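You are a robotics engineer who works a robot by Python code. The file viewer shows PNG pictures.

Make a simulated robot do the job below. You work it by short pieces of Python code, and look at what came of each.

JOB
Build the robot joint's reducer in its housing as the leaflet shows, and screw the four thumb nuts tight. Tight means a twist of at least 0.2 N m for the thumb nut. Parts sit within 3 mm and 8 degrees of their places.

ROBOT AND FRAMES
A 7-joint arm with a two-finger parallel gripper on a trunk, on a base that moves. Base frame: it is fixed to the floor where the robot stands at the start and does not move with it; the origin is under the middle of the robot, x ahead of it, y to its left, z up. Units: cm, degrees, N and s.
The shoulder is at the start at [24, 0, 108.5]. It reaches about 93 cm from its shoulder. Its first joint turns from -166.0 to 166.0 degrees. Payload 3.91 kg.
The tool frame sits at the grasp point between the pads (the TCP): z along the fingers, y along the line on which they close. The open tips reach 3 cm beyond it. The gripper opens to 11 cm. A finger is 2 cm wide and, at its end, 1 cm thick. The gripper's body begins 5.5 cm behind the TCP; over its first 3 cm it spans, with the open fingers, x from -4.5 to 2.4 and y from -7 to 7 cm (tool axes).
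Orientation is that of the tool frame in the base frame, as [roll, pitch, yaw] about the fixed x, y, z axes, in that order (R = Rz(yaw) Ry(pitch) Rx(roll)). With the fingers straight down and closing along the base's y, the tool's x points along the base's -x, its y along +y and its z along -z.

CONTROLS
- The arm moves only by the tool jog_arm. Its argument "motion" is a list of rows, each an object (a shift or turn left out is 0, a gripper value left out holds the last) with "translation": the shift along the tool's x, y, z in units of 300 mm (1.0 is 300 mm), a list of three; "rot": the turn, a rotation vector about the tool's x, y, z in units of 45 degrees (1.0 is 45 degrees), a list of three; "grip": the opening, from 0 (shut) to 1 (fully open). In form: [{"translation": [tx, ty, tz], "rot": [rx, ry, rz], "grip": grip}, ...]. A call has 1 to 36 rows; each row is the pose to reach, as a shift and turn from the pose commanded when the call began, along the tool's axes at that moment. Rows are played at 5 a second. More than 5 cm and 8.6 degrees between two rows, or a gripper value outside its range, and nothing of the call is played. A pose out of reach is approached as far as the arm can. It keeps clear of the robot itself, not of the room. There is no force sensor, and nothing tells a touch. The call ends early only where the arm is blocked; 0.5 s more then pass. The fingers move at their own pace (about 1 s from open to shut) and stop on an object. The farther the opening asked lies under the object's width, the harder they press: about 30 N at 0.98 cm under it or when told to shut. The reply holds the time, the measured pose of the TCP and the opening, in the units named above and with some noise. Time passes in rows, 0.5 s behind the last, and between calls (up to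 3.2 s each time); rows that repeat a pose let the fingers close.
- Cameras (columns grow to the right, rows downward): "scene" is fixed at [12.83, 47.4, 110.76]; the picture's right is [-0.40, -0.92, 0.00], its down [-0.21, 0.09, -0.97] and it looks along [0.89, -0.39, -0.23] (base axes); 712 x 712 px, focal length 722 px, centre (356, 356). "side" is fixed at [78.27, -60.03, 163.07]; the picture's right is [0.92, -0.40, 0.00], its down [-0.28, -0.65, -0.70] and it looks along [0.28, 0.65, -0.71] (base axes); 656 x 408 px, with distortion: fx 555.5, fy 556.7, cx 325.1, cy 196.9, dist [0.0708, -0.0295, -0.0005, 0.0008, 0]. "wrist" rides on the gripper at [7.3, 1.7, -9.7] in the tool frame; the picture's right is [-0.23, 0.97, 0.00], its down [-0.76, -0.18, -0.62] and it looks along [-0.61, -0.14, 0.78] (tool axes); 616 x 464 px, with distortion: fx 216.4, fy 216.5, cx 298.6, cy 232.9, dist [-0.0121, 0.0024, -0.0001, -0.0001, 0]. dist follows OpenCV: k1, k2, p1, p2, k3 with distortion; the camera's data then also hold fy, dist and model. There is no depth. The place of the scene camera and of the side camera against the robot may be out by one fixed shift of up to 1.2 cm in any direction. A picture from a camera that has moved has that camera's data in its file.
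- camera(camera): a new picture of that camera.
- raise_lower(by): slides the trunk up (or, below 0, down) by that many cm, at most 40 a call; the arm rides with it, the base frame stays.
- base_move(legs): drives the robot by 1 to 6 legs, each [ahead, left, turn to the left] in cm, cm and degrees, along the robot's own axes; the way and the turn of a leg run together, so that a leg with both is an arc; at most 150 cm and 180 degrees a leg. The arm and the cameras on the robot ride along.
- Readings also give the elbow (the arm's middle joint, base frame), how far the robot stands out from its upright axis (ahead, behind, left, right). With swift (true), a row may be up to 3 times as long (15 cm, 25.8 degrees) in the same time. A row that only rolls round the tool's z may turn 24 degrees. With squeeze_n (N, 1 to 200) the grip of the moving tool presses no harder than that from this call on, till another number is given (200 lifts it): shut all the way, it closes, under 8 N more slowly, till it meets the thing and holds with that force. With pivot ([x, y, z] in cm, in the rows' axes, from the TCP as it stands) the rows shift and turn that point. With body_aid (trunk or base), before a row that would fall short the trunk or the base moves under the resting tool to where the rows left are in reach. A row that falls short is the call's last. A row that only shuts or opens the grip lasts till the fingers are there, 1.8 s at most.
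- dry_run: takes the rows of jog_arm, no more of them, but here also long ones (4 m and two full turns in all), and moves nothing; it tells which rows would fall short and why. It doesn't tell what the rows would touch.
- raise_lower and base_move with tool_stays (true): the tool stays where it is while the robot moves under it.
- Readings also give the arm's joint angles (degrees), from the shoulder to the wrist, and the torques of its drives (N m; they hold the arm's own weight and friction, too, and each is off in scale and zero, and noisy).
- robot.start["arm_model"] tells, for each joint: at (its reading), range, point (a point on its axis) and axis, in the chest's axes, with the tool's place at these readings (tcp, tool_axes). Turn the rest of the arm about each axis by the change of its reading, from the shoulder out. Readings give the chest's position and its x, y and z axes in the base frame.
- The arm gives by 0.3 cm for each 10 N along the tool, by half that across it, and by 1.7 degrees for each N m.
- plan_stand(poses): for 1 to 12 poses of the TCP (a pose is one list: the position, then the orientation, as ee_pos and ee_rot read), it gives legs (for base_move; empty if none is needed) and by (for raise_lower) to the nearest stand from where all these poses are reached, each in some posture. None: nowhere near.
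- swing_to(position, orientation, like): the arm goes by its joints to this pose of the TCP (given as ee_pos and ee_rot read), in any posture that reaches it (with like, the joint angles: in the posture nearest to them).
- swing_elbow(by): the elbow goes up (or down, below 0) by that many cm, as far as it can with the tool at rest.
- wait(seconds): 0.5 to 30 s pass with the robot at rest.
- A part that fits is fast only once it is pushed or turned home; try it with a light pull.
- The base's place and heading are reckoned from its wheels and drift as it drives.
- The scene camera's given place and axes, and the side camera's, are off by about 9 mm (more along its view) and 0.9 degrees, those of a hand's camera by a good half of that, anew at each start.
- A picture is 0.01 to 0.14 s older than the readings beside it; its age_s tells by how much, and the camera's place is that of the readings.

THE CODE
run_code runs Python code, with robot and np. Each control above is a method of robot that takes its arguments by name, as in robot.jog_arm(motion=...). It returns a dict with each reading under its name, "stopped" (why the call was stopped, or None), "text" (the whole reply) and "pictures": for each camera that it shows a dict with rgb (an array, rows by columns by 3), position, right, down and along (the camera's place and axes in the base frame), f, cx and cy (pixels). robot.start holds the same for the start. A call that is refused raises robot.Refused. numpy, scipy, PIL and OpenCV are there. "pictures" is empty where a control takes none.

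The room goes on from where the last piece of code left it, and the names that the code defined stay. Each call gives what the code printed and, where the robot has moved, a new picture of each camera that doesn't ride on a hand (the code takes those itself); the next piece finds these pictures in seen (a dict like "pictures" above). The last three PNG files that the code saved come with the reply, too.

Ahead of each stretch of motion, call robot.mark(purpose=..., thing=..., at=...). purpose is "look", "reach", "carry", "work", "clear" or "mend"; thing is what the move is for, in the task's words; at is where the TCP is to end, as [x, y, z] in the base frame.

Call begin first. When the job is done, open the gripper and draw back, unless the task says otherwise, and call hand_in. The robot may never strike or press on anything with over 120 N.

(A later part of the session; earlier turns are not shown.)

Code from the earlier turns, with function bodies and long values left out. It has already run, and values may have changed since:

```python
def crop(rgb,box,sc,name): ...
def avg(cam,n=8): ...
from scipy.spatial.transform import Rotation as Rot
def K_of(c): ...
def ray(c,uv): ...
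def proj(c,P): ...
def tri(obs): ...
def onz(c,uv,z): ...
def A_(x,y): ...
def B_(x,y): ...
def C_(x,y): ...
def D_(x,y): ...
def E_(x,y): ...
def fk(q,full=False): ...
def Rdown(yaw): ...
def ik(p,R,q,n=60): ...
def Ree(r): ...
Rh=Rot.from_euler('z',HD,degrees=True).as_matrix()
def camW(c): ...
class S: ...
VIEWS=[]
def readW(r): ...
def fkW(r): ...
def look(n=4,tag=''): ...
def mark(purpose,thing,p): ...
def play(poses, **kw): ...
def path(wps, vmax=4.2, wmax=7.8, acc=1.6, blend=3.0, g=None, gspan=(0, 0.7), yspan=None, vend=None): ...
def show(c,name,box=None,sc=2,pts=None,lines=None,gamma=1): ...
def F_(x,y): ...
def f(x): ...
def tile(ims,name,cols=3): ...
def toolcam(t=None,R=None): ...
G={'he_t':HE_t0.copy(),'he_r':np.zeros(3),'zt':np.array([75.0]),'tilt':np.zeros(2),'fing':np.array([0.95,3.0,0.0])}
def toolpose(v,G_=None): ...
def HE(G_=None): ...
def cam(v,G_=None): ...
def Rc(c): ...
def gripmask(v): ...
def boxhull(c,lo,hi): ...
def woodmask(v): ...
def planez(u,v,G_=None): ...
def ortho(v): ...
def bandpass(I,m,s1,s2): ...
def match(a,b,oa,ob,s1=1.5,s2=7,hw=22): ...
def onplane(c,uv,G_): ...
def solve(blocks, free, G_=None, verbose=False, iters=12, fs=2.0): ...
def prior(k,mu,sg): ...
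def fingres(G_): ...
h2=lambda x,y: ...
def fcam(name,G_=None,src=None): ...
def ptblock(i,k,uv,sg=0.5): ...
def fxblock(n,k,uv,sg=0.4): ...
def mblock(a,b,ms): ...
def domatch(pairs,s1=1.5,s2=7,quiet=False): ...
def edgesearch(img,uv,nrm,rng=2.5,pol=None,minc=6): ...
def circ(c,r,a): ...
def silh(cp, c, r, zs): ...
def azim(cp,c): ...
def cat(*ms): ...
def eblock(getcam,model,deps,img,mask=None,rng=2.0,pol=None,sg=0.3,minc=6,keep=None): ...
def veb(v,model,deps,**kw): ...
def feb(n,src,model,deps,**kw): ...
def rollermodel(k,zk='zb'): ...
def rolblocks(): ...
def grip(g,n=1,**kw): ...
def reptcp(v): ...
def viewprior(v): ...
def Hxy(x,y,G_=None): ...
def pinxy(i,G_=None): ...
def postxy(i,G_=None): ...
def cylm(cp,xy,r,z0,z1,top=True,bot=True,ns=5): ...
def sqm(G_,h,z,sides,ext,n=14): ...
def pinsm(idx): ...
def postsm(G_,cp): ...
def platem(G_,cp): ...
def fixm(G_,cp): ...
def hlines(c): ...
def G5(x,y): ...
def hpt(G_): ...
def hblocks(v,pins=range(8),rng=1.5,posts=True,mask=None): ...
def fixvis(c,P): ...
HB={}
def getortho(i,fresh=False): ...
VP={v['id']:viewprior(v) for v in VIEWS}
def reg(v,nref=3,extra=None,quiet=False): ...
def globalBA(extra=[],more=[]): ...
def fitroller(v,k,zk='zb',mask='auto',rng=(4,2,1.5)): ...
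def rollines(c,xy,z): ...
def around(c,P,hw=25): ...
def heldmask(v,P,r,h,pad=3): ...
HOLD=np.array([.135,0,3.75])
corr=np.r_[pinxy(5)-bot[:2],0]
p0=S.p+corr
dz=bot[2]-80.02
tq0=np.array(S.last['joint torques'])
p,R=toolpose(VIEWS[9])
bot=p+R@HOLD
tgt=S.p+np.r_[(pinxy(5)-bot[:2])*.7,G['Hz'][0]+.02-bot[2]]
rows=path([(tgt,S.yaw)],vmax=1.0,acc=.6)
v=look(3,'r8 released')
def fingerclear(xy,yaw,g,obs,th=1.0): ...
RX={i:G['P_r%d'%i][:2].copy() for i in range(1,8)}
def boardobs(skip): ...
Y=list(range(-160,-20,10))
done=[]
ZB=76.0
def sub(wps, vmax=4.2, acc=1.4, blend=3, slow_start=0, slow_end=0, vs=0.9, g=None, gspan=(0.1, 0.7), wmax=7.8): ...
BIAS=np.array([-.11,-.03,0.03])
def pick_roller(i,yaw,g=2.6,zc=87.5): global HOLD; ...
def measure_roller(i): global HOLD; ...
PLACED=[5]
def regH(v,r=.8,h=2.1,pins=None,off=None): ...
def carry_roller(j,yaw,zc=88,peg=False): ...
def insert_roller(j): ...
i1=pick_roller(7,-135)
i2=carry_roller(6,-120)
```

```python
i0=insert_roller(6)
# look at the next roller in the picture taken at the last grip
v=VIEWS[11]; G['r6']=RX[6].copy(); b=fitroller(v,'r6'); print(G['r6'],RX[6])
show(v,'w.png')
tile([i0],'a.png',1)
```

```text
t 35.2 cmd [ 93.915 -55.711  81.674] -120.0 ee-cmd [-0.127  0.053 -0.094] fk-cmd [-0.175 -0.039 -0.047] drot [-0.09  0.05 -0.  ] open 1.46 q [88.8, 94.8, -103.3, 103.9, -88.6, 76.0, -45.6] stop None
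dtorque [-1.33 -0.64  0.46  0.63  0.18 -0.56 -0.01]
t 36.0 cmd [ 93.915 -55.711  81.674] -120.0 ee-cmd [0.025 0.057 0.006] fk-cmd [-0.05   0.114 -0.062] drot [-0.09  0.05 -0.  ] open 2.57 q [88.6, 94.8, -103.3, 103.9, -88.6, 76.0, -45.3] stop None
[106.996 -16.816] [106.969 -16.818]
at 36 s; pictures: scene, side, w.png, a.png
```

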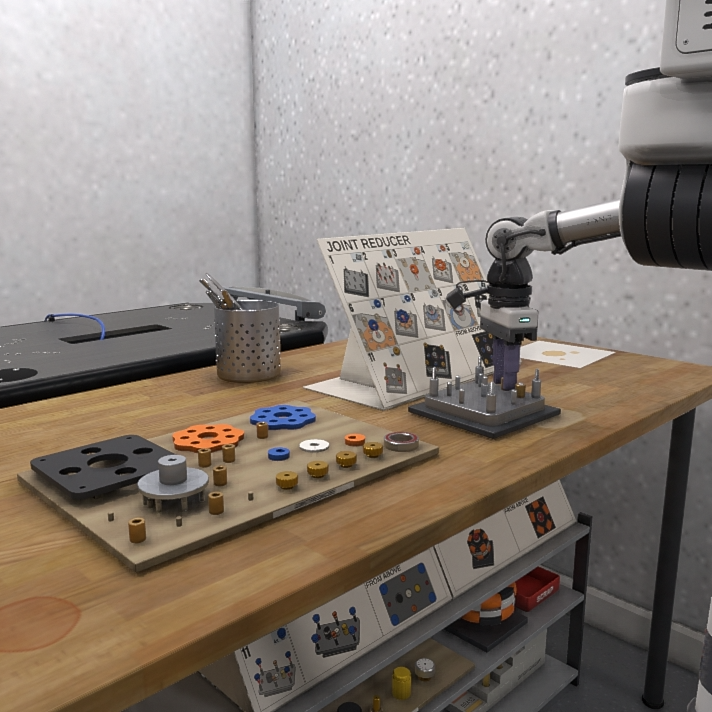

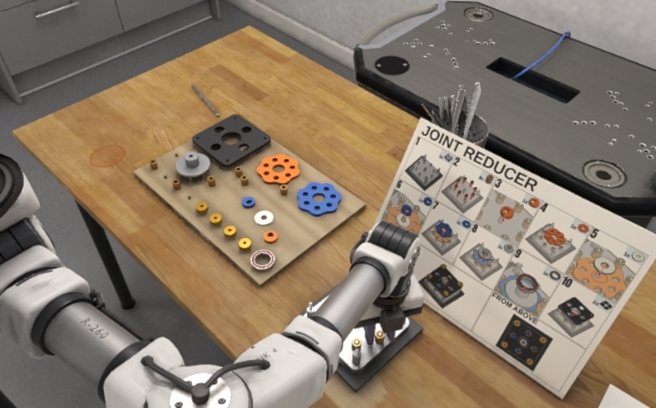

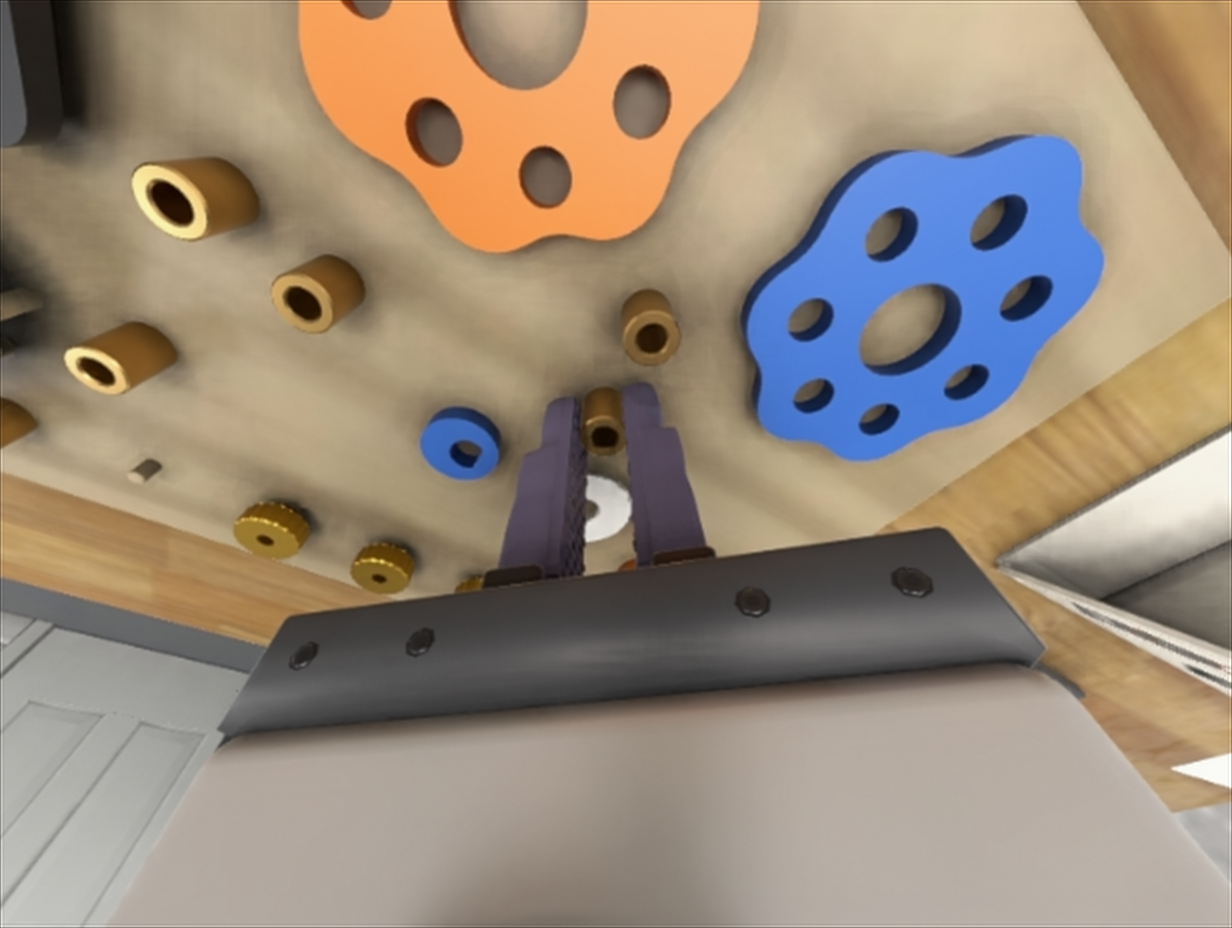

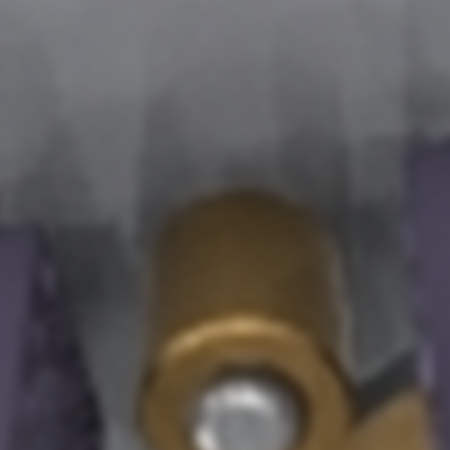

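```python
G['dsh']=np.array([0.3,0.85,2.9,0.6,1.3,0.75])   # ecc, offset, hole circle, hole r, centre hole r, thickness
def cyc(t,G_=None):
    G_=G if G_ is None else G_
    e,off=G_['dsh'][:2]; R=5.5
    z=R*np.exp(1j*t)+e*np.exp(8j*t); dz=1j*(R*np.exp(1j*t)+8*e*np.exp(8j*t)); T=dz/np.abs(dz)
    return z+1j*T*off, T          # lobe at angle 0
def discparts(G_,k,zt,n=70):
    u,v,ph,hp=G_[k][:4]; c0=u+1j*v; z,T=cyc(np.arange(n)*2*np.pi/n,G_); z=c0+z*np.exp(1j*ph); T=T*np.exp(1j*ph)
    o=(np.c_[z.real,z.imag,np.full(n,zt)],np.c_[T.real,T.imag,np.zeros(n)]); hs=[]
    for i in range(7):
        h=c0+G_['dsh'][2]*np.exp(1j*(ph+hp+i*2*np.pi/7)); P,T=circ((h.real,h.imag,zt),G_['dsh'][3],np.arange(10)*np.pi/5); hs.append((P,-T))
    P,T=circ((u,v,zt),G_['dsh'][4],np.arange(20)*np.pi/10); hs.append((P,-T))
    return [o]+hs
def discm(k,zf=lambda G_:ZB+G_['dsh'][5]): return lambda G_,cp:cat(*discparts(G_,k,zf(G_)))
def farside(c,P,T):
    # top edges whose wall is hidden from the camera
    n=np.c_[T[:,1],-T[:,0]]; return np.sum(n*(c['position'][:2]-P[:,:2]),1)<0
def closed(P): return np.r_[P,P[:1]]
def disclines(c,k,zt): return [proj(c,closed(m[0])) for m in discparts(G,k,zt,140)]
c=cam(VIEWS[11]); zt=76.75
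hb=onz(c,np.array([h2(891,234),h2(998,221),h2(1026,297),h2(965,381),h2(879,419),h2(812,396),h2(810,319)]),zt); cb=hb.mean(0)
ph=np.angle(np.mean(np.exp(7j*np.arctan2(hb[:,1]-cb[1],hb[:,0]-cb[0]))))/7; print(cb,np.linalg.norm(hb-cb,axis=1),np.degrees(ph))
G['bd']=np.array([cb[0],cb[1],ph,0.]); G['dsh'][2]=np.linalg.norm(hb-cb,axis=1).mean()
ho=onz(c,np.array([h2(434,131),h2(545,177),h2(642,102)]),zt); co=G['P_odisc']
ph=np.angle(np.mean(np.exp(7j*np.arctan2(ho[:,1]-co[1],ho[:,0]-co[0]))))/7
G['od']=np.array([co[0],co[1],ph-np.pi/7,np.pi/7])
def discblocks(v,k,rng,zf=None,mask=None):
    m=discm(k) if zf is None else discm(k,zf); c=cam(v); P,T=m(G,c['position'])
    kw={} if mask is None else {'mask':mask}
    return veb(v,m,[k,'dsh'],rng=rng,minc=12,pol=np.array([.8,.5,.1])*1 if k=='od' else None,keep=lambda P_,uv:farside(c,P,T),**kw) if False else veb(v,m,[k,'dsh'],rng=rng,minc=12,keep=lambda P_,uv:farside(c,P,T),**kw)
for rng in (5,3,2,1.5):
    DB=[discblocks(VIEWS[i],k,rng if i else 1.2) for i,k in [(11,'bd'),(11,'od'),(5,'bd'),(6,'bd'),(7,'bd'),(0,'bd'),(0,'od')] if 'dv%d'%i in G]
    sg=solve(DB+[VP[11]],['bd','od','dsh','dv11'])
for k in sg: print(k,G[k],sg[k])
print(np.degrees(G['bd'][2:]),np.degrees(G['od'][2:]))
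c=cam(VIEWS[11]); show(c,'a.png',(130,0,570,250),3,lines=disclines(c,'bd',ZB+G['dsh'][5])+disclines(c,'od',ZB+G['dsh'][5]))
def discobs(k): return [(p[0],p[1],0) for p in discparts(G,k,0,280)[0][0]]
print(Y); print(np.round([fingerclear(G['r6'],y,2.6,discobs('bd')+discobs('od')) for y in Y],1))
```

```text
[111.073 -23.74   76.75 ] [3.148 3.183 3.181 3.125 3.188 3.206 3.161] 13.018976257463324
bd [110.961 -23.585   0.226  -0.001] [0.007 0.004 0.001 0.002]
od [110.95  -10.674  -0.225   0.451] [0.014 0.011 0.002 0.002]
dsh [0.293 0.89  3.078 0.639 1.411 1.047] [0.002 0.004 0.004 0.002 0.003 0.014]
dv11 [-0.245 -0.061 -0.043  0.     0.002 -0.003] [0.01  0.011 0.013 0.001 0.001 0.001]
[12.945 -0.036] [-12.88   25.816]
[-160, -150, -140, -130, -120, -110, -100, -90, -80, -70, -60, -50, -40, -30]
[0.5 0.7 0.6 0.5 0.5 0.6 0.8 0.6 0.2 0.  0.  0.1 0.1 0.1]
at 36 s; pictures: a.png
```

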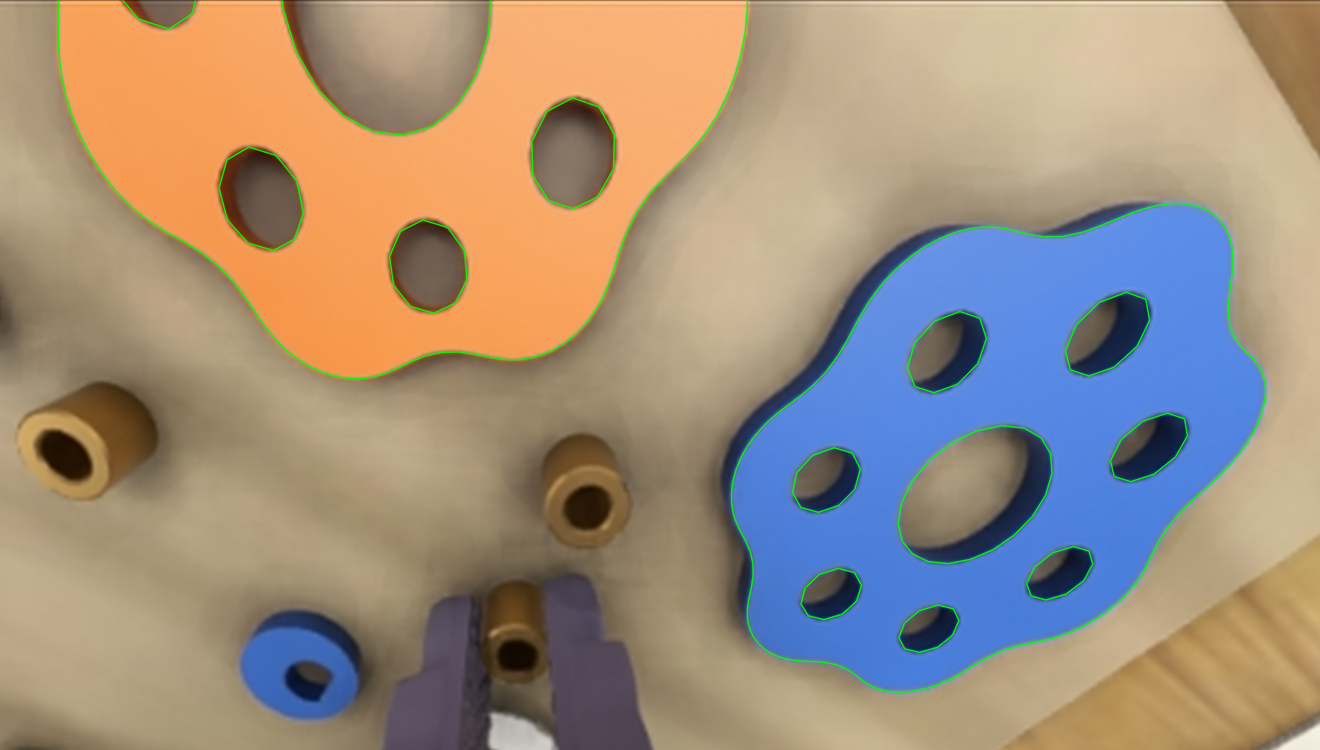

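```python
def carry_roller(j,yaw,zc=88,peg=False):
    tgt=np.r_[pinxy(j),80.02+.6]-Rdown(yaw)@HOLD-BIAS; mark('carry','roller',tgt-[0,0,2.7])
    rows=sub([(np.r_[S.p[:2],zc],S.yaw),(np.r_[tgt[:2],zc],yaw),(tgt,yaw)],blend=[4,2.0],slow_start=1.2 if peg else .5,slow_end=1.2,vs=.5 if peg else .7)
    play(rows)
    assert 1.35<S.last['opening']<1.7
    v=look(4,'over pin%d'%j); regH(v); c=cam(v); p,R=toolpose(v); bot=p+R@HOLD; print('bottom',bot,'pin',pinxy(j))
    return show(c,None,around(c,bot),9,lines=rollines(c,bot[:2],bot[2]+.05)+[proj(c,circ((*pinxy(j),z),.38,np.linspace(0,6.29,30))[0]) for z in (G['Hz'][0],80.02)])
RX[6]=G['r6'].copy()
i1=pick_roller(6,-100); i2=carry_roller(7,-62); tile([i1,i2],'a.png',2)
show(VIEWS[-1],'w.png',(100,0,616,300),2.4)
```

```text
t 40.7 cmd [107.106 -16.786  79.75 ] -100.0 ee-cmd [ 0.064  0.016 -0.1  ] fk-cmd [-0.016  0.019 -0.094] drot [ 0.39 -0.07 -0.1 ] open 1.47 q [38.0, 91.8, -103.7, 95.8, -89.3, 75.9, -22.4] stop None
reg 14 refs [5, 0, 1] [6] d [-0.069  0.01  -0.081] [ 0.324  0.004 -0.116] sg [0.032 0.039 0.014]
before closing [-0.067 -0.03   3.669] fit [-0.093 -0.02   3.669]
t 44.3 cmd [ 97.744 -54.096  84.259] -62.0 ee-cmd [-0.007 -0.038  0.001] fk-cmd [-0.117 -0.087  0.14 ] drot [ 0.18  0.09 -0.3 ] open 1.46 q [83.4, 94.6, -98.9, 99.5, -86.6, 80.4, -102.2] stop None
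reg 15 refs [8, 0, 9] [4, 11] d [-0.122 -0.057  0.1  ] [ 0.423  0.129 -0.323] sg [0.005 0.005 0.008]
bottom [ 97.666 -54.225  80.689] pin [ 97.687 -54.225]
at 44 s; pictures: scene, side, a.png, w.png
```

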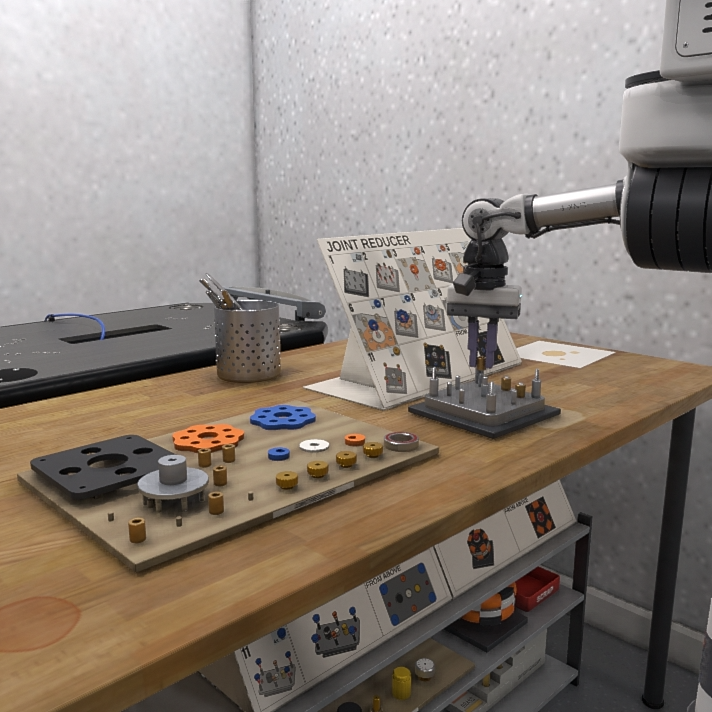

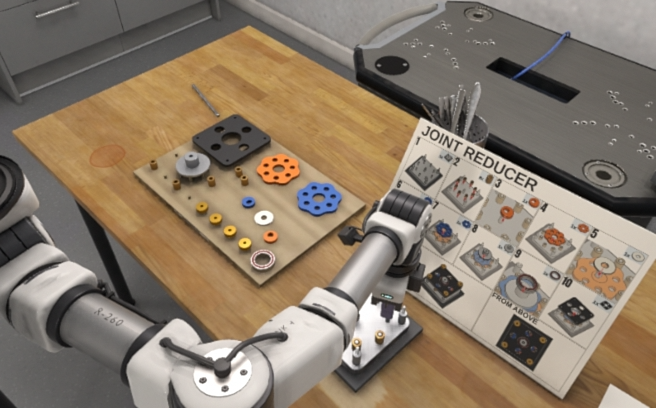

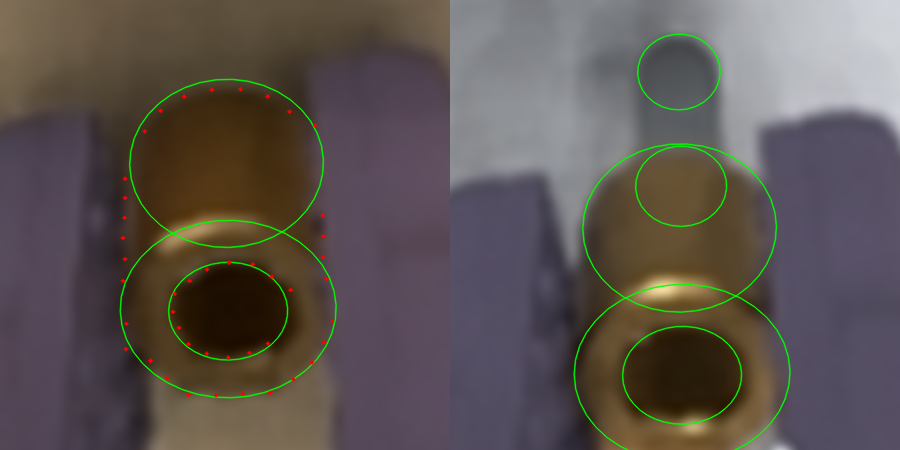

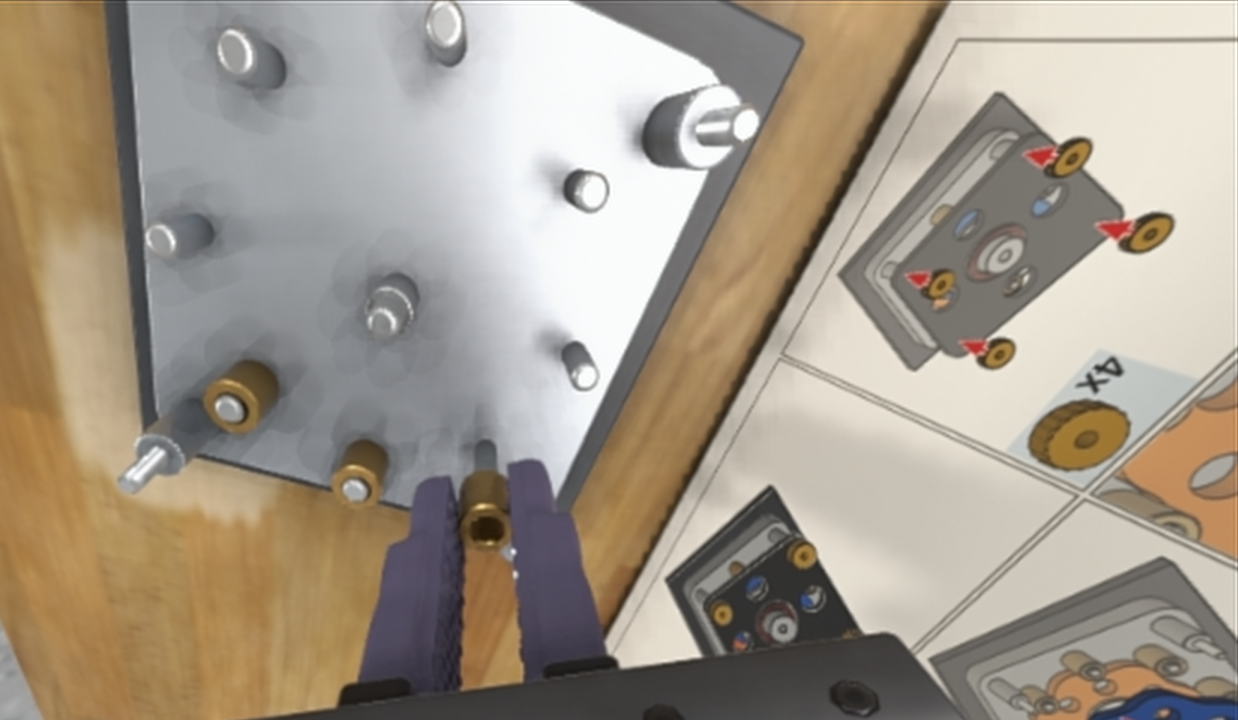

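```python
i0=insert_roller(7)
for i in (3,4,5):
    G['r%d'%i]=RX[i].copy(); fitroller(VIEWS[11],'r%d'%i); a=G['r%d'%i].copy(); fitroller(VIEWS[14],'r%d'%i); print(i,RX[i],a,G['r%d'%i]); RX[i]=(a+G['r%d'%i]+RX[i])/3
i1=pick_roller(5,-95); i2=carry_roller(4,-100); tile([i0,i1,i2],'a.png',3)
```

```text
t 45.9 cmd [ 97.764 -54.095  81.484] -62.0 ee-cmd [-0.093  0.041  0.086] fk-cmd [-0.144 -0.065  0.051] drot [ 0.18  0.09 -0.3 ] open 1.46 q [82.9, 92.6, -101.4, 98.9, -88.9, 78.3, -102.1] stop None
dtorque [-0.22 -0.23 -0.29  0.75  0.18 -0.1   0.03]
t 46.6 cmd [ 97.764 -54.095  81.484] -62.0 ee-cmd [-0.086  0.059  0.076] fk-cmd [-0.137 -0.054  0.054] drot [0.22 0.01 0.1 ] open 2.56 q [82.9, 92.6, -101.4, 98.9, -88.9, 78.3, -102.6] stop None
3 [97.487 -3.645] [97.425 -3.634] [97.324 -3.582]
4 [103.652  -5.445] [103.64   -5.506] [103.645  -5.465]
5 [102.879  -8.469] [102.805  -8.513] [102.802  -8.471]
t 51.6 cmd [102.939  -8.454  79.75 ] -95.0 ee-cmd [0.084 0.012 0.1  ] fk-cmd [0.02  0.019 0.17 ] drot [-0.11 -0.09  0.1 ] open 1.49 q [30.1, 91.3, -103.2, 100.4, -91.2, 76.8, -14.9] stop None
reg 17 refs [14, 1, 0] [7, 9] d [-0.04  -0.015  0.105] [-0.128  0.038  0.169] sg [0.024 0.022 0.012]
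before closing [-0.012 -0.067  3.855] fit [-0.01  -0.015  3.855]
t 55.7 cmd [ 88.565 -49.908  84.445] -100.0 ee-cmd [-0.064 -0.166  0.115] fk-cmd [ 0.007 -0.025 -0.021] drot [0.  0.  0.2] open 1.48 q [95.4, 97.3, -100.0, 120.2, -88.6, 77.7, -56.1] stop None
reg 18 refs [4, 8, 9] [10, 6, 5] d [-0.064  0.006 -0.012] [-0.027 -0.024  0.086] sg [0.005 0.004 0.005]
bottom [ 88.498 -49.933  80.578] pin [ 88.45  -49.967]
at 56 s; pictures: scene, side, a.png
```

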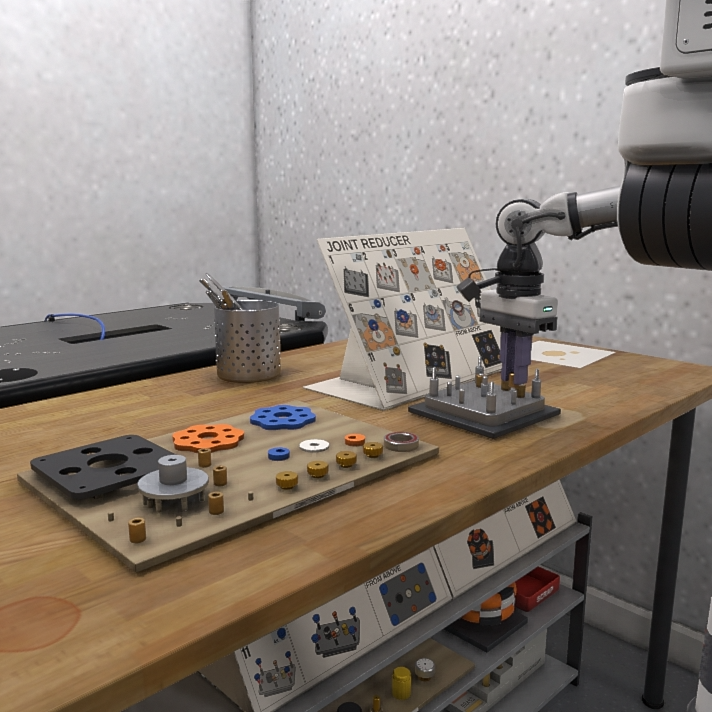

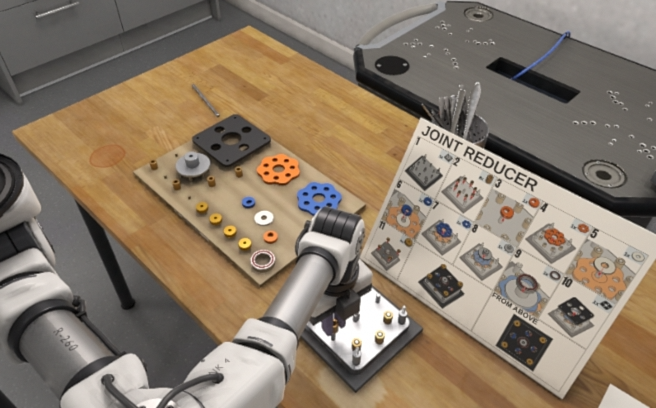

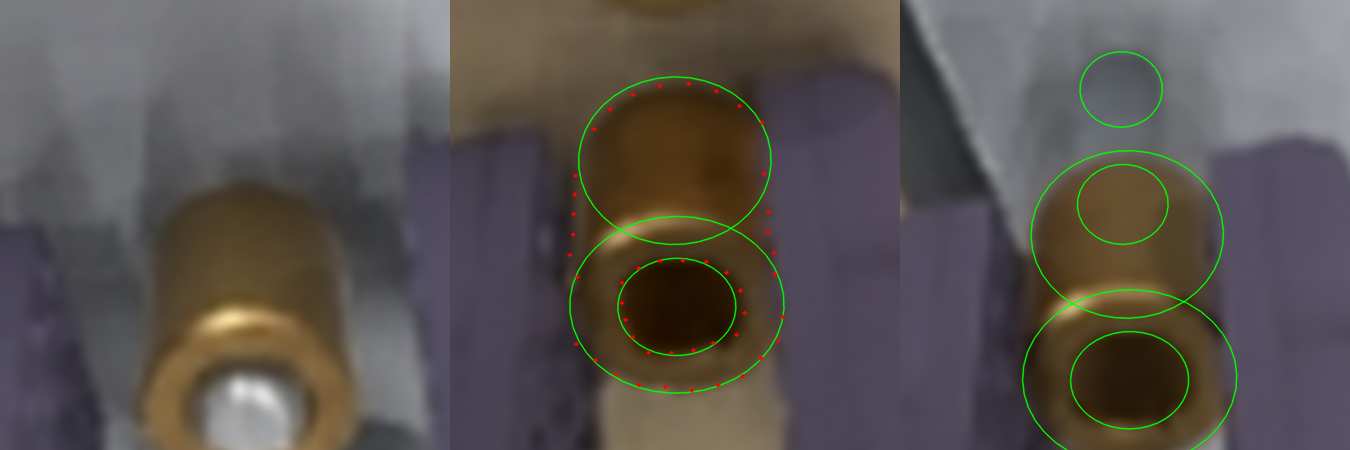

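```python
i0=insert_roller(4)
i1=pick_roller(4,-100); i2=carry_roller(0,-90); tile([i0,i1,i2],'a.png',3)
```

```text
t 57.6 cmd [ 88.517 -49.942  81.782] -100.0 ee-cmd [ 0.091 -0.024 -0.042] fk-cmd [ 0.015  0.052 -0.125] drot [-0.12 -0.08  0.2 ] open 1.48 q [94.8, 95.4, -103.3, 119.8, -92.0, 75.7, -55.5] stop None
dtorque [-0.62 -0.17 -0.15  1.11  0.42  0.1   0.03]
t 58.3 cmd [ 88.517 -49.942  81.782] -100.0 ee-cmd [-0.171  0.046 -0.082] fk-cmd [-0.062  0.104 -0.117] drot [-0.12 -0.08  0.2 ] open 2.58 q [94.9, 95.4, -103.3, 120.0, -92.1, 75.7, -55.4] stop None
t 62.9 cmd [103.756  -5.442  79.75 ] -100.0 ee-cmd [-0.06  -0.322  0.   ] fk-cmd [-0.013 -0.304  0.045] drot [-0.1   0.02  0.2 ] open 1.53 q [25.7, 90.6, -102.9, 96.5, -90.9, 77.2, -9.2] stop None
reg 20 refs [17, 1, 14] [6, 6] d [-0.143 -0.195  0.05 ] [-0.042  0.095  0.121] sg [0.022 0.01  0.004]
before closing [0.172 0.01  3.8  ] fit [ 0.166 -0.007  3.8  ]
t 66.9 cmd [ 99.56  -50.515  84.39 ] -90.0 ee-cmd [-0.103 -0.105 -0.03 ] fk-cmd [-0.142 -0.078  0.046] drot [ 0.3 -0.  -0.2] open 1.53 q [79.4, 94.8, -99.2, 100.5, -86.7, 80.0, -69.4] stop None
reg 21 refs [4, 18, 8] [] d [-0.174 -0.043  0.037] [ 0.247 -0.065 -0.278] sg [0.007 0.007 0.012]
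bottom [ 99.392 -50.396  80.628] pin [ 99.45  -50.399]
at 67 s; pictures: scene, side, a.png
```

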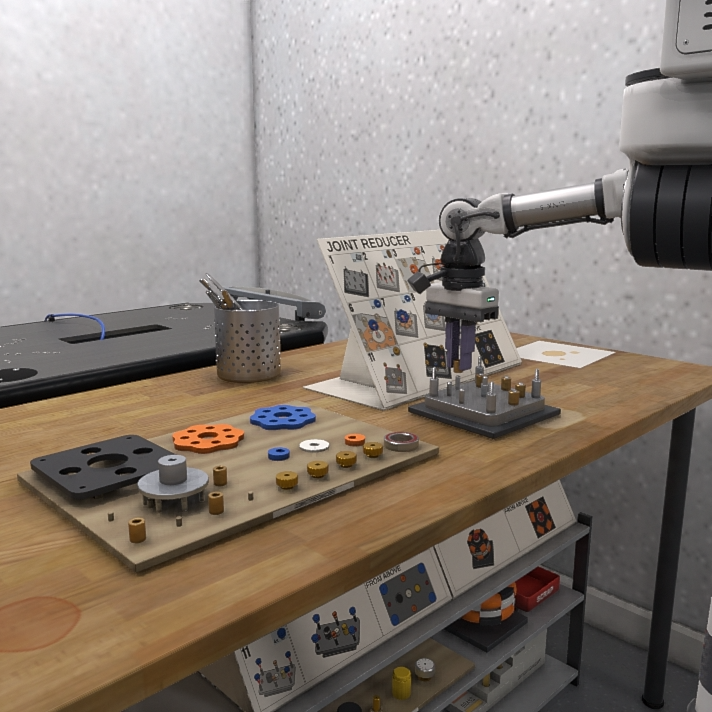

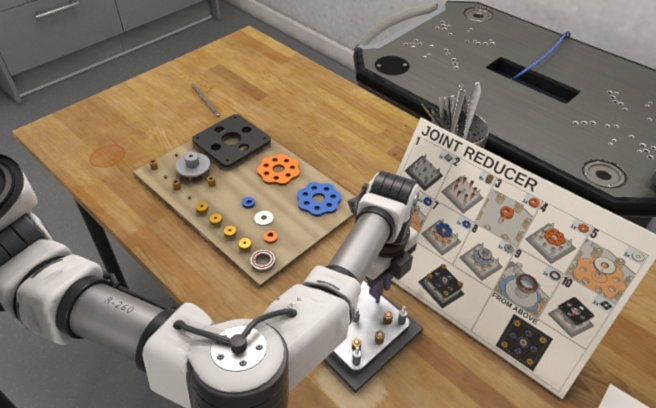

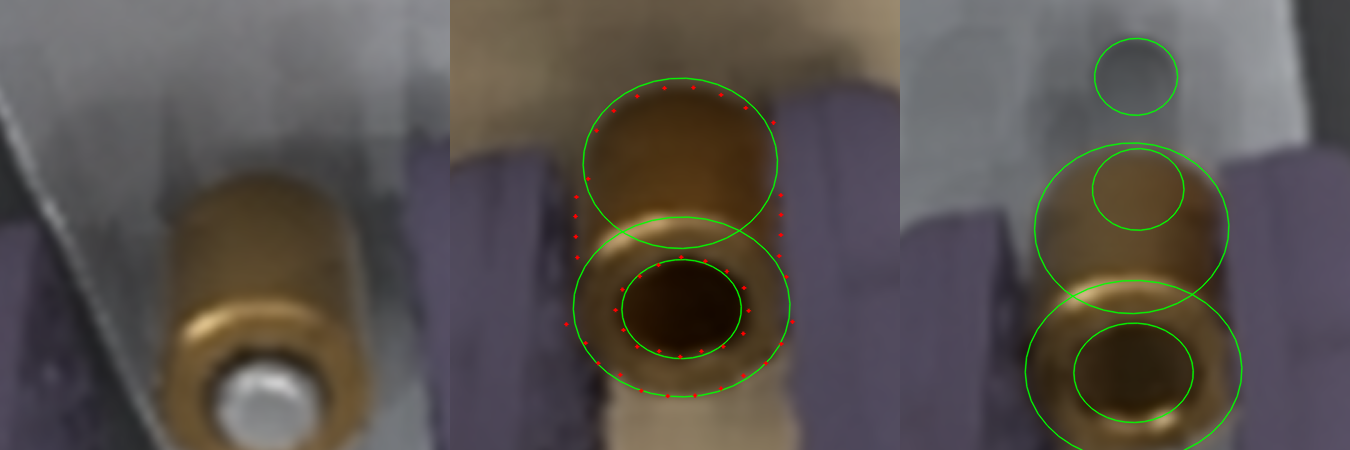

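```python
i0=insert_roller(0)
G['r3']=RX[3].copy(); fitroller(VIEWS[20],'r3'); print(G['r3'],RX[3]); RX[3]=(RX[3]+G['r3'])/2
i1=pick_roller(3,-88); i2=carry_roller(3,-62); tile([i0,i1,i2],'a.png',3)
show(VIEWS[-2],'w.png')
```

```text
t 68.7 cmd [ 99.619 -50.518  81.677] -90.0 ee-cmd [-0.132 -0.081 -0.017] fk-cmd [-0.044 -0.062 -0.055] drot [ 0.3  0.1 -0.2] open 1.53 q [78.7, 92.7, -101.6, 99.5, -88.9, 78.0, -69.4] stop None
dtorque [ 0.48  0.95  0.66 -0.23 -0.37 -0.34 -0.01]
t 69.7 cmd [ 99.619 -50.518  81.677] -90.0 ee-cmd [-0.084 -0.121 -0.007] fk-cmd [-0.011 -0.183 -0.064] drot [ 0.3  0.1 -0.2] open 2.6 q [78.7, 92.7, -101.6, 99.3, -88.8, 78.0, -69.6] stop None
[97.482 -3.663] [97.412 -3.621]
t 74.7 cmd [97.557 -3.612 79.75 ] -88.0 ee-cmd [-0.05  -0.102  0.13 ] fk-cmd [-0.092  0.003  0.095] drot [-0.3  -0.01  0.3 ] open 1.54 q [26.0, 91.5, -103.4, 107.4, -92.6, 77.0, -10.7] stop None
reg 23 refs [1, 20, 17] [10, 6, 6] d [-0.169 -0.116  0.14 ] [-0.302  0.007  0.336] sg [0.018 0.019 0.025]
before closing [0.104 0.063 3.889] fit [ 0.071 -0.044  3.89 ]
t 78.6 cmd [ 90.347 -46.156  84.48 ] -62.0 ee-cmd [-0.131 -0.09   0.08 ] fk-cmd [-0.046 -0.054  0.128] drot [ 0.31  0.05 -0.2 ] open 1.54 q [90.8, 95.9, -98.7, 121.4, -89.2, 79.5, -87.9] stop None
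reg 24 refs [4, 18, 21] [14, 10] d [-0.094 -0.041  0.019] [ 0.217  0.127 -0.074] sg [0.007 0.006 0.008]
bottom [ 90.22  -46.137  80.609] pin [ 90.213 -46.141]
at 79 s; pictures: scene, side, a.png, w.png
```

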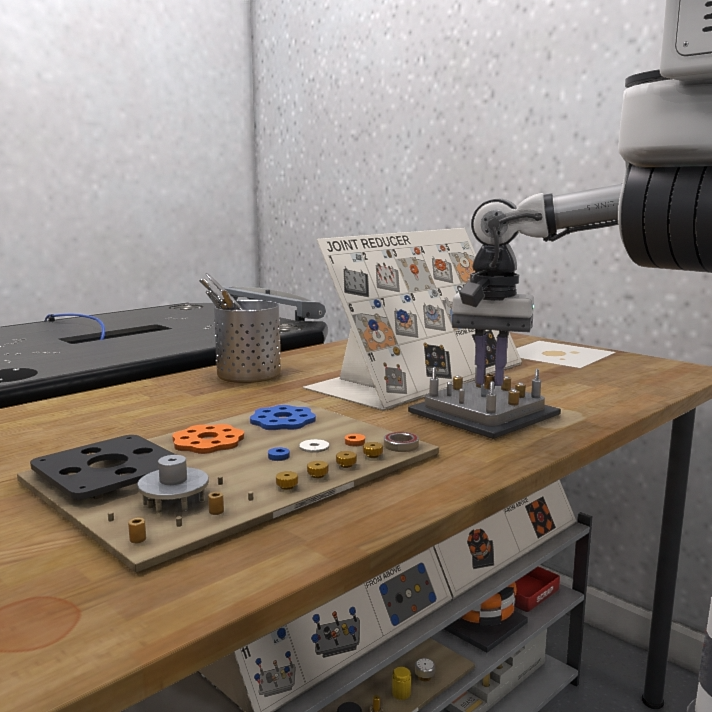

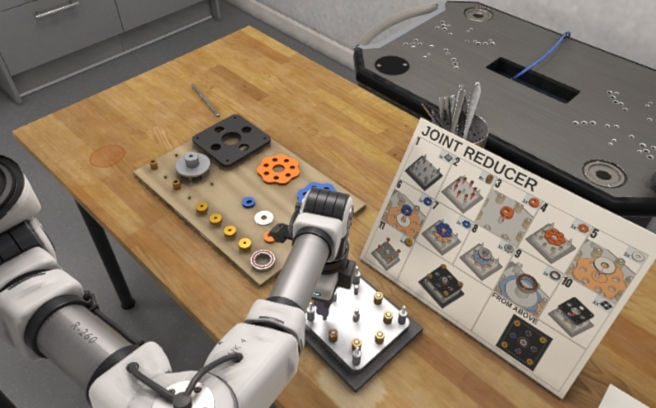

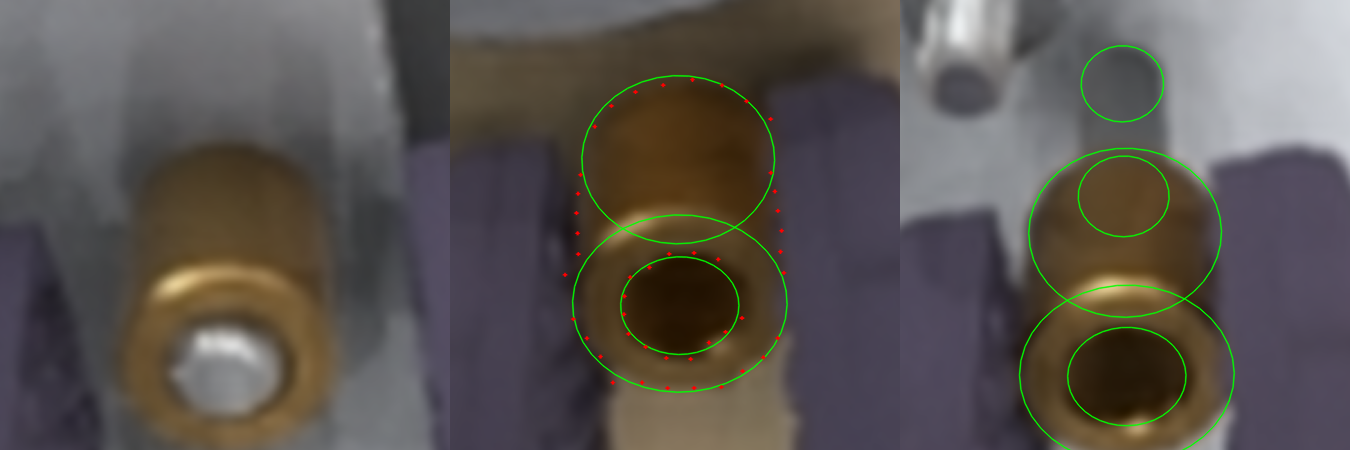

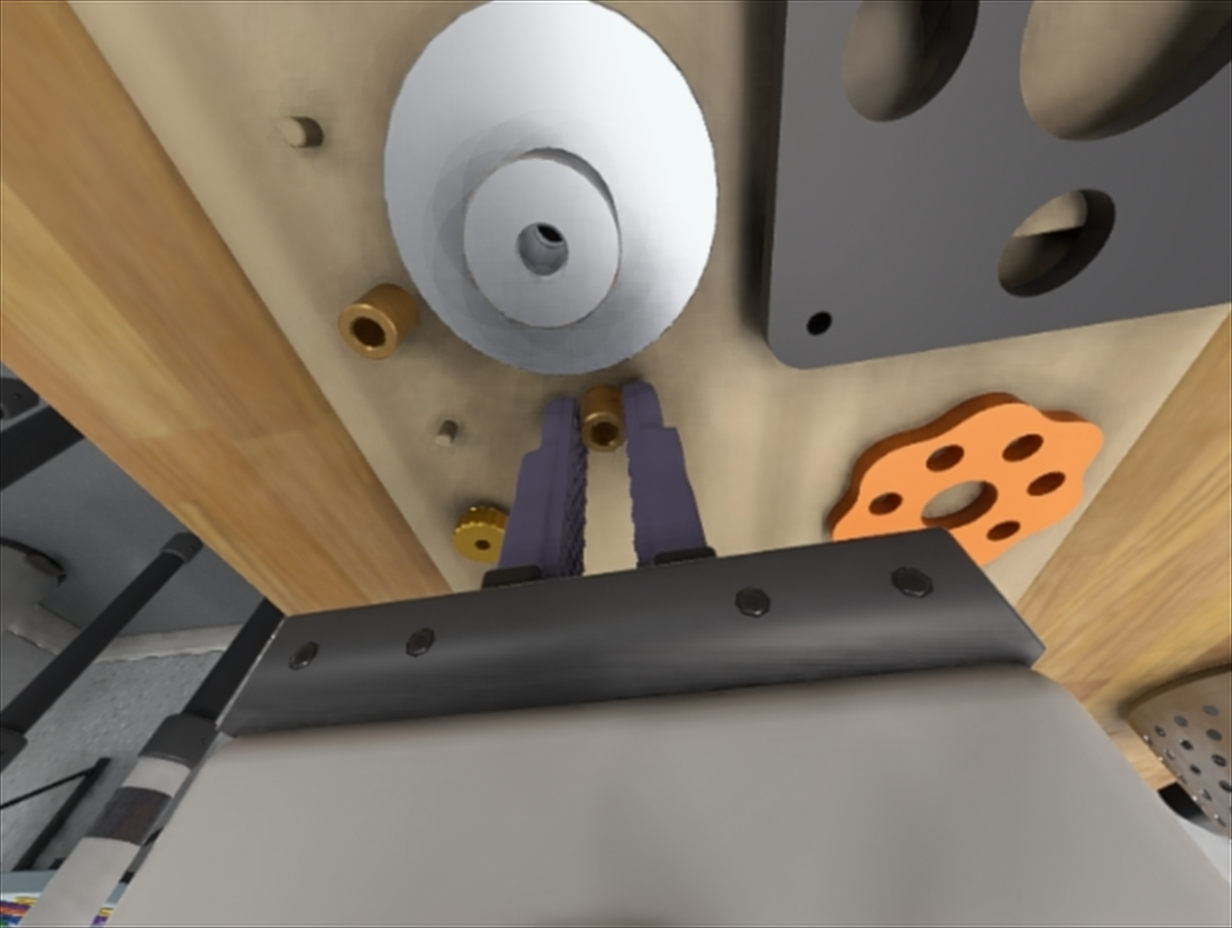

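```python
i0=insert_roller(3)
G['r2']=RX[2].copy(); fitroller(VIEWS[23],'r2'); print(G['r2'],RX[2]); RX[2]=(RX[2]+G['r2'])/2
BIAS=np.array([-.11,-.07,0.08])
i1=pick_roller(2,-148); BIAS=np.array([-.12,-.03,0.03]); i2=carry_roller(1,-137,peg=True); tile([i0,i1,i2],'a.png',3)
show(VIEWS[-2],'w.png')
```

```text
t 80.4 cmd [ 90.34  -46.16   81.785] -62.0 ee-cmd [ 0.078 -0.09   0.065] fk-cmd [ 0.042 -0.017 -0.01 ] drot [-0.18  0.13 -0.1 ] open 1.54 q [90.1, 93.5, -101.7, 120.7, -93.0, 78.3, -87.3] stop None
dtorque [-1.57 -0.16 -0.04  0.63  0.29 -0.14  0.03]
t 81.3 cmd [ 90.34  -46.16   81.785] -62.0 ee-cmd [ 0.067 -0.064  0.055] fk-cmd [ 0.029  0.054 -0.011] drot [-0.18  0.13 -0.1 ] open 2.62 q [90.1, 93.5, -101.7, 120.8, -93.0, 78.3, -87.3] stop None
[91.463  0.843] [91.522  0.848]
t 86.3 cmd [91.603  0.916 79.7  ] -148.0 ee-cmd [0.005 0.077 0.05 ] fk-cmd [ 0.197  0.124 -0.045] drot [ 0.02 -0.22 -0.1 ] open 1.48 q [19.4, 92.8, -104.7, 112.5, -93.3, 75.4, 61.3] stop None
reg 26 refs [2, 3, 1] [10, 10, 7] d [0.053 0.145 0.027] [ 0.025 -0.194 -0.006] sg [0.016 0.016 0.018]
before closing [-0.263  0.091  3.727] fit [-0.276 -0.024  3.727]
t 90.9 cmd [ 98.329 -46.214  84.317] -137.0 ee-cmd [-0.075 -0.185  0.163] fk-cmd [-0.095 -0.089  0.12 ] drot [ 0.28 -0.15 -0.1 ] open 1.47 q [78.9, 95.7, -99.4, 107.1, -87.1, 79.2, -15.4] stop None
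reg 27 refs [24, 8, 9] [8, 10, 10] d [-0.109 -0.058  0.155] [ 0.278 -0.031 -0.114] sg [0.005 0.005 0.007]
bottom [ 98.004 -46.456  80.744] pin [ 97.992 -46.446]
at 91 s; pictures: scene, side, a.png, w.png
```

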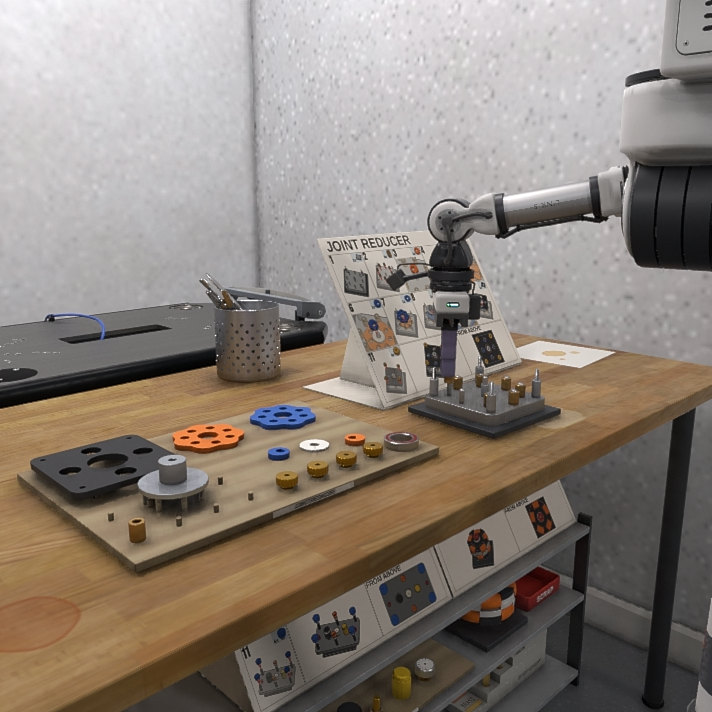

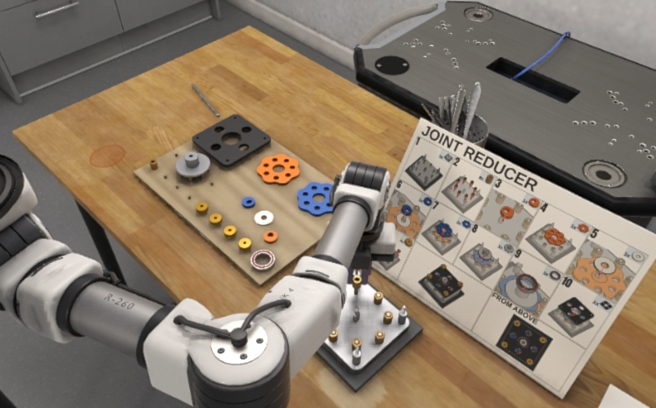

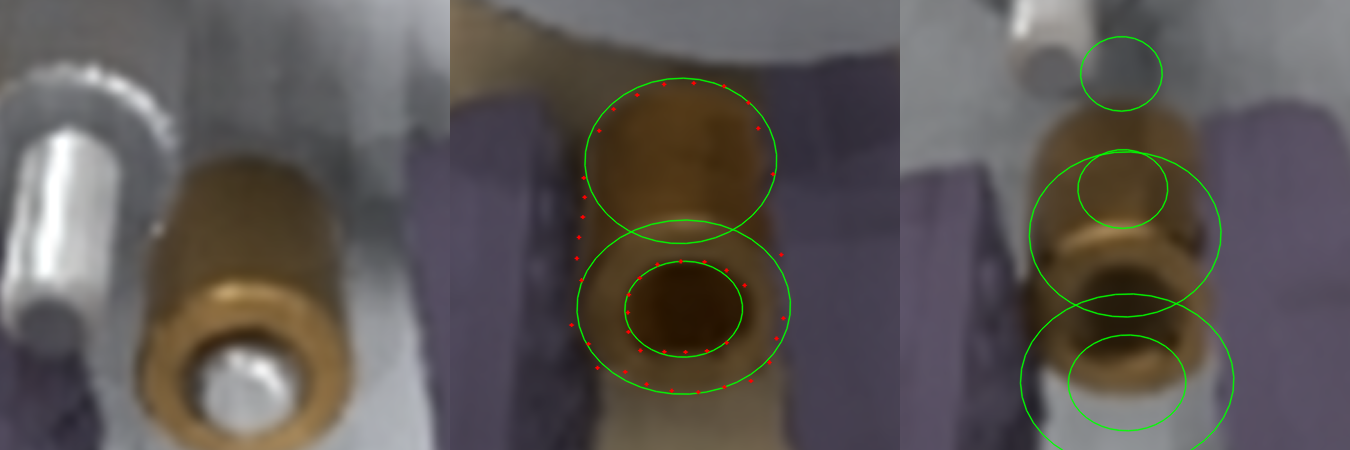

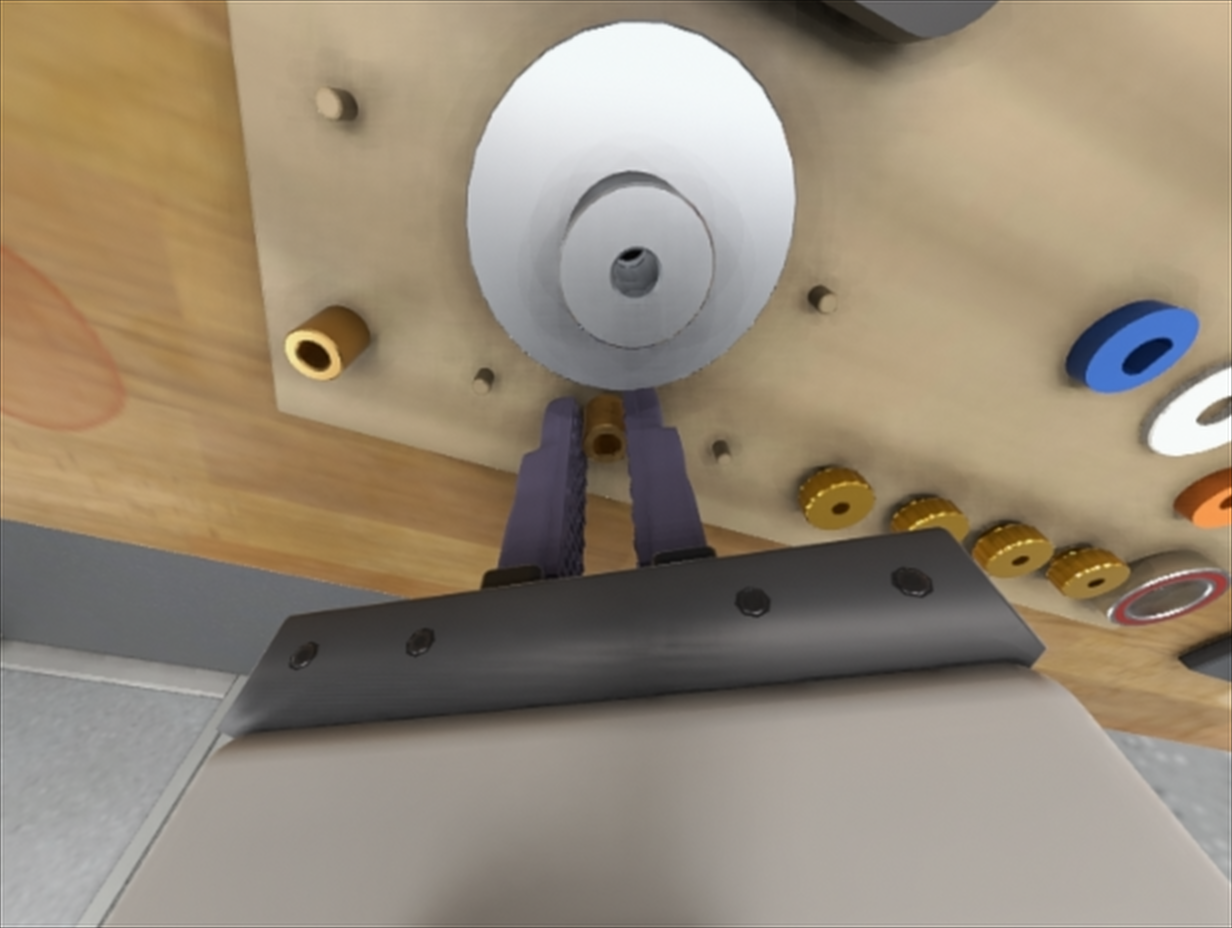

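```python
v=VIEWS[27]; SCa=avg('scene',6); SDa=avg('side',6)
def xf(P,T,G_,k):
    x=G_[k]; R=Rot.from_rotvec([x[3],x[4],0]).as_matrix(); return P@R.T+x[:3],T@R.T
def troller(k):
    def m(G_,cp):
        x=G_[k]; Rr=Rot.from_rotvec([x[3],x[4],0]).as_matrix(); cl=Rr.T@(cp-x[:3]); R,r,h=G_['rol']; a0=azim(cl,(0,0))
        return xf(*cat(circ((0,0,h),r,np.arange(16)*np.pi/8),circ((0,0,h),R,a0+np.linspace(1.9,2*np.pi-1.9,10)),circ((0,0,0.1),R,a0+np.linspace(-1.1,1.1,8)),silh(cl,(0,0),R,h*np.linspace(.15,.85,6))),G_,k)
    return m
def trl(c,k): return [proj(c,xf(*circ((0,0,h),r_,np.linspace(0,6.29,40)),G,k)[0]) for h,r_ in [(0.1,G['rol'][0]),(G['rol'][2],G['rol'][0]),(G['rol'][2],G['rol'][1])]]
p,R=toolpose(v); G['rt']=np.r_[p+R@(HOLD+[0,0,.85]),0,0]
for rng in (2.5,1.5,1.2):
    b=veb(v,troller('rt'),['rt'],mask=None,rng=rng)
    sg=solve([b,(lambda G_:np.array([((R.T@(G_['rt'][:3]-p))[0]-HOLD[0])/.1,G_['rt'][3]/.05,G_['rt'][4]/.05]),['rt'],False)],['rt'])
print(G['rt'],sg,R.T@(G['rt'][:3]-p),pinxy(1),S.last['joint torques'])
c=cam(v); cs=fcam('sc',src=SCa); cd=fcam('sd',src=SDa); Pm=G['rt'][:3]+[0,0,1]
tile([show(c,None,around(c,Pm),9,pts=b[0].pts,lines=trl(c,'rt')),show(cs,None,around(cs,Pm,20),11,lines=trl(cs,'rt')),show(cd,None,around(cd,Pm,16),14,lines=trl(cd,'rt')),
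show(c,None,around(c,Pm),9),show(cs,None,around(cs,Pm,20),11),show(cd,None,around(cd,Pm,16),14)],'a.png',3)
```

```text
[ 98.042 -46.426  79.923   0.007  -0.002] {'rt': array([0.034, 0.02 , 0.068, 0.009, 0.01 ])} [-0.251  0.006  4.547] [ 97.992 -46.446] [-0.94, 17.39, 9.03, 0.88, -0.15, -0.07, 0.05]
at 91 s; pictures: a.png
```

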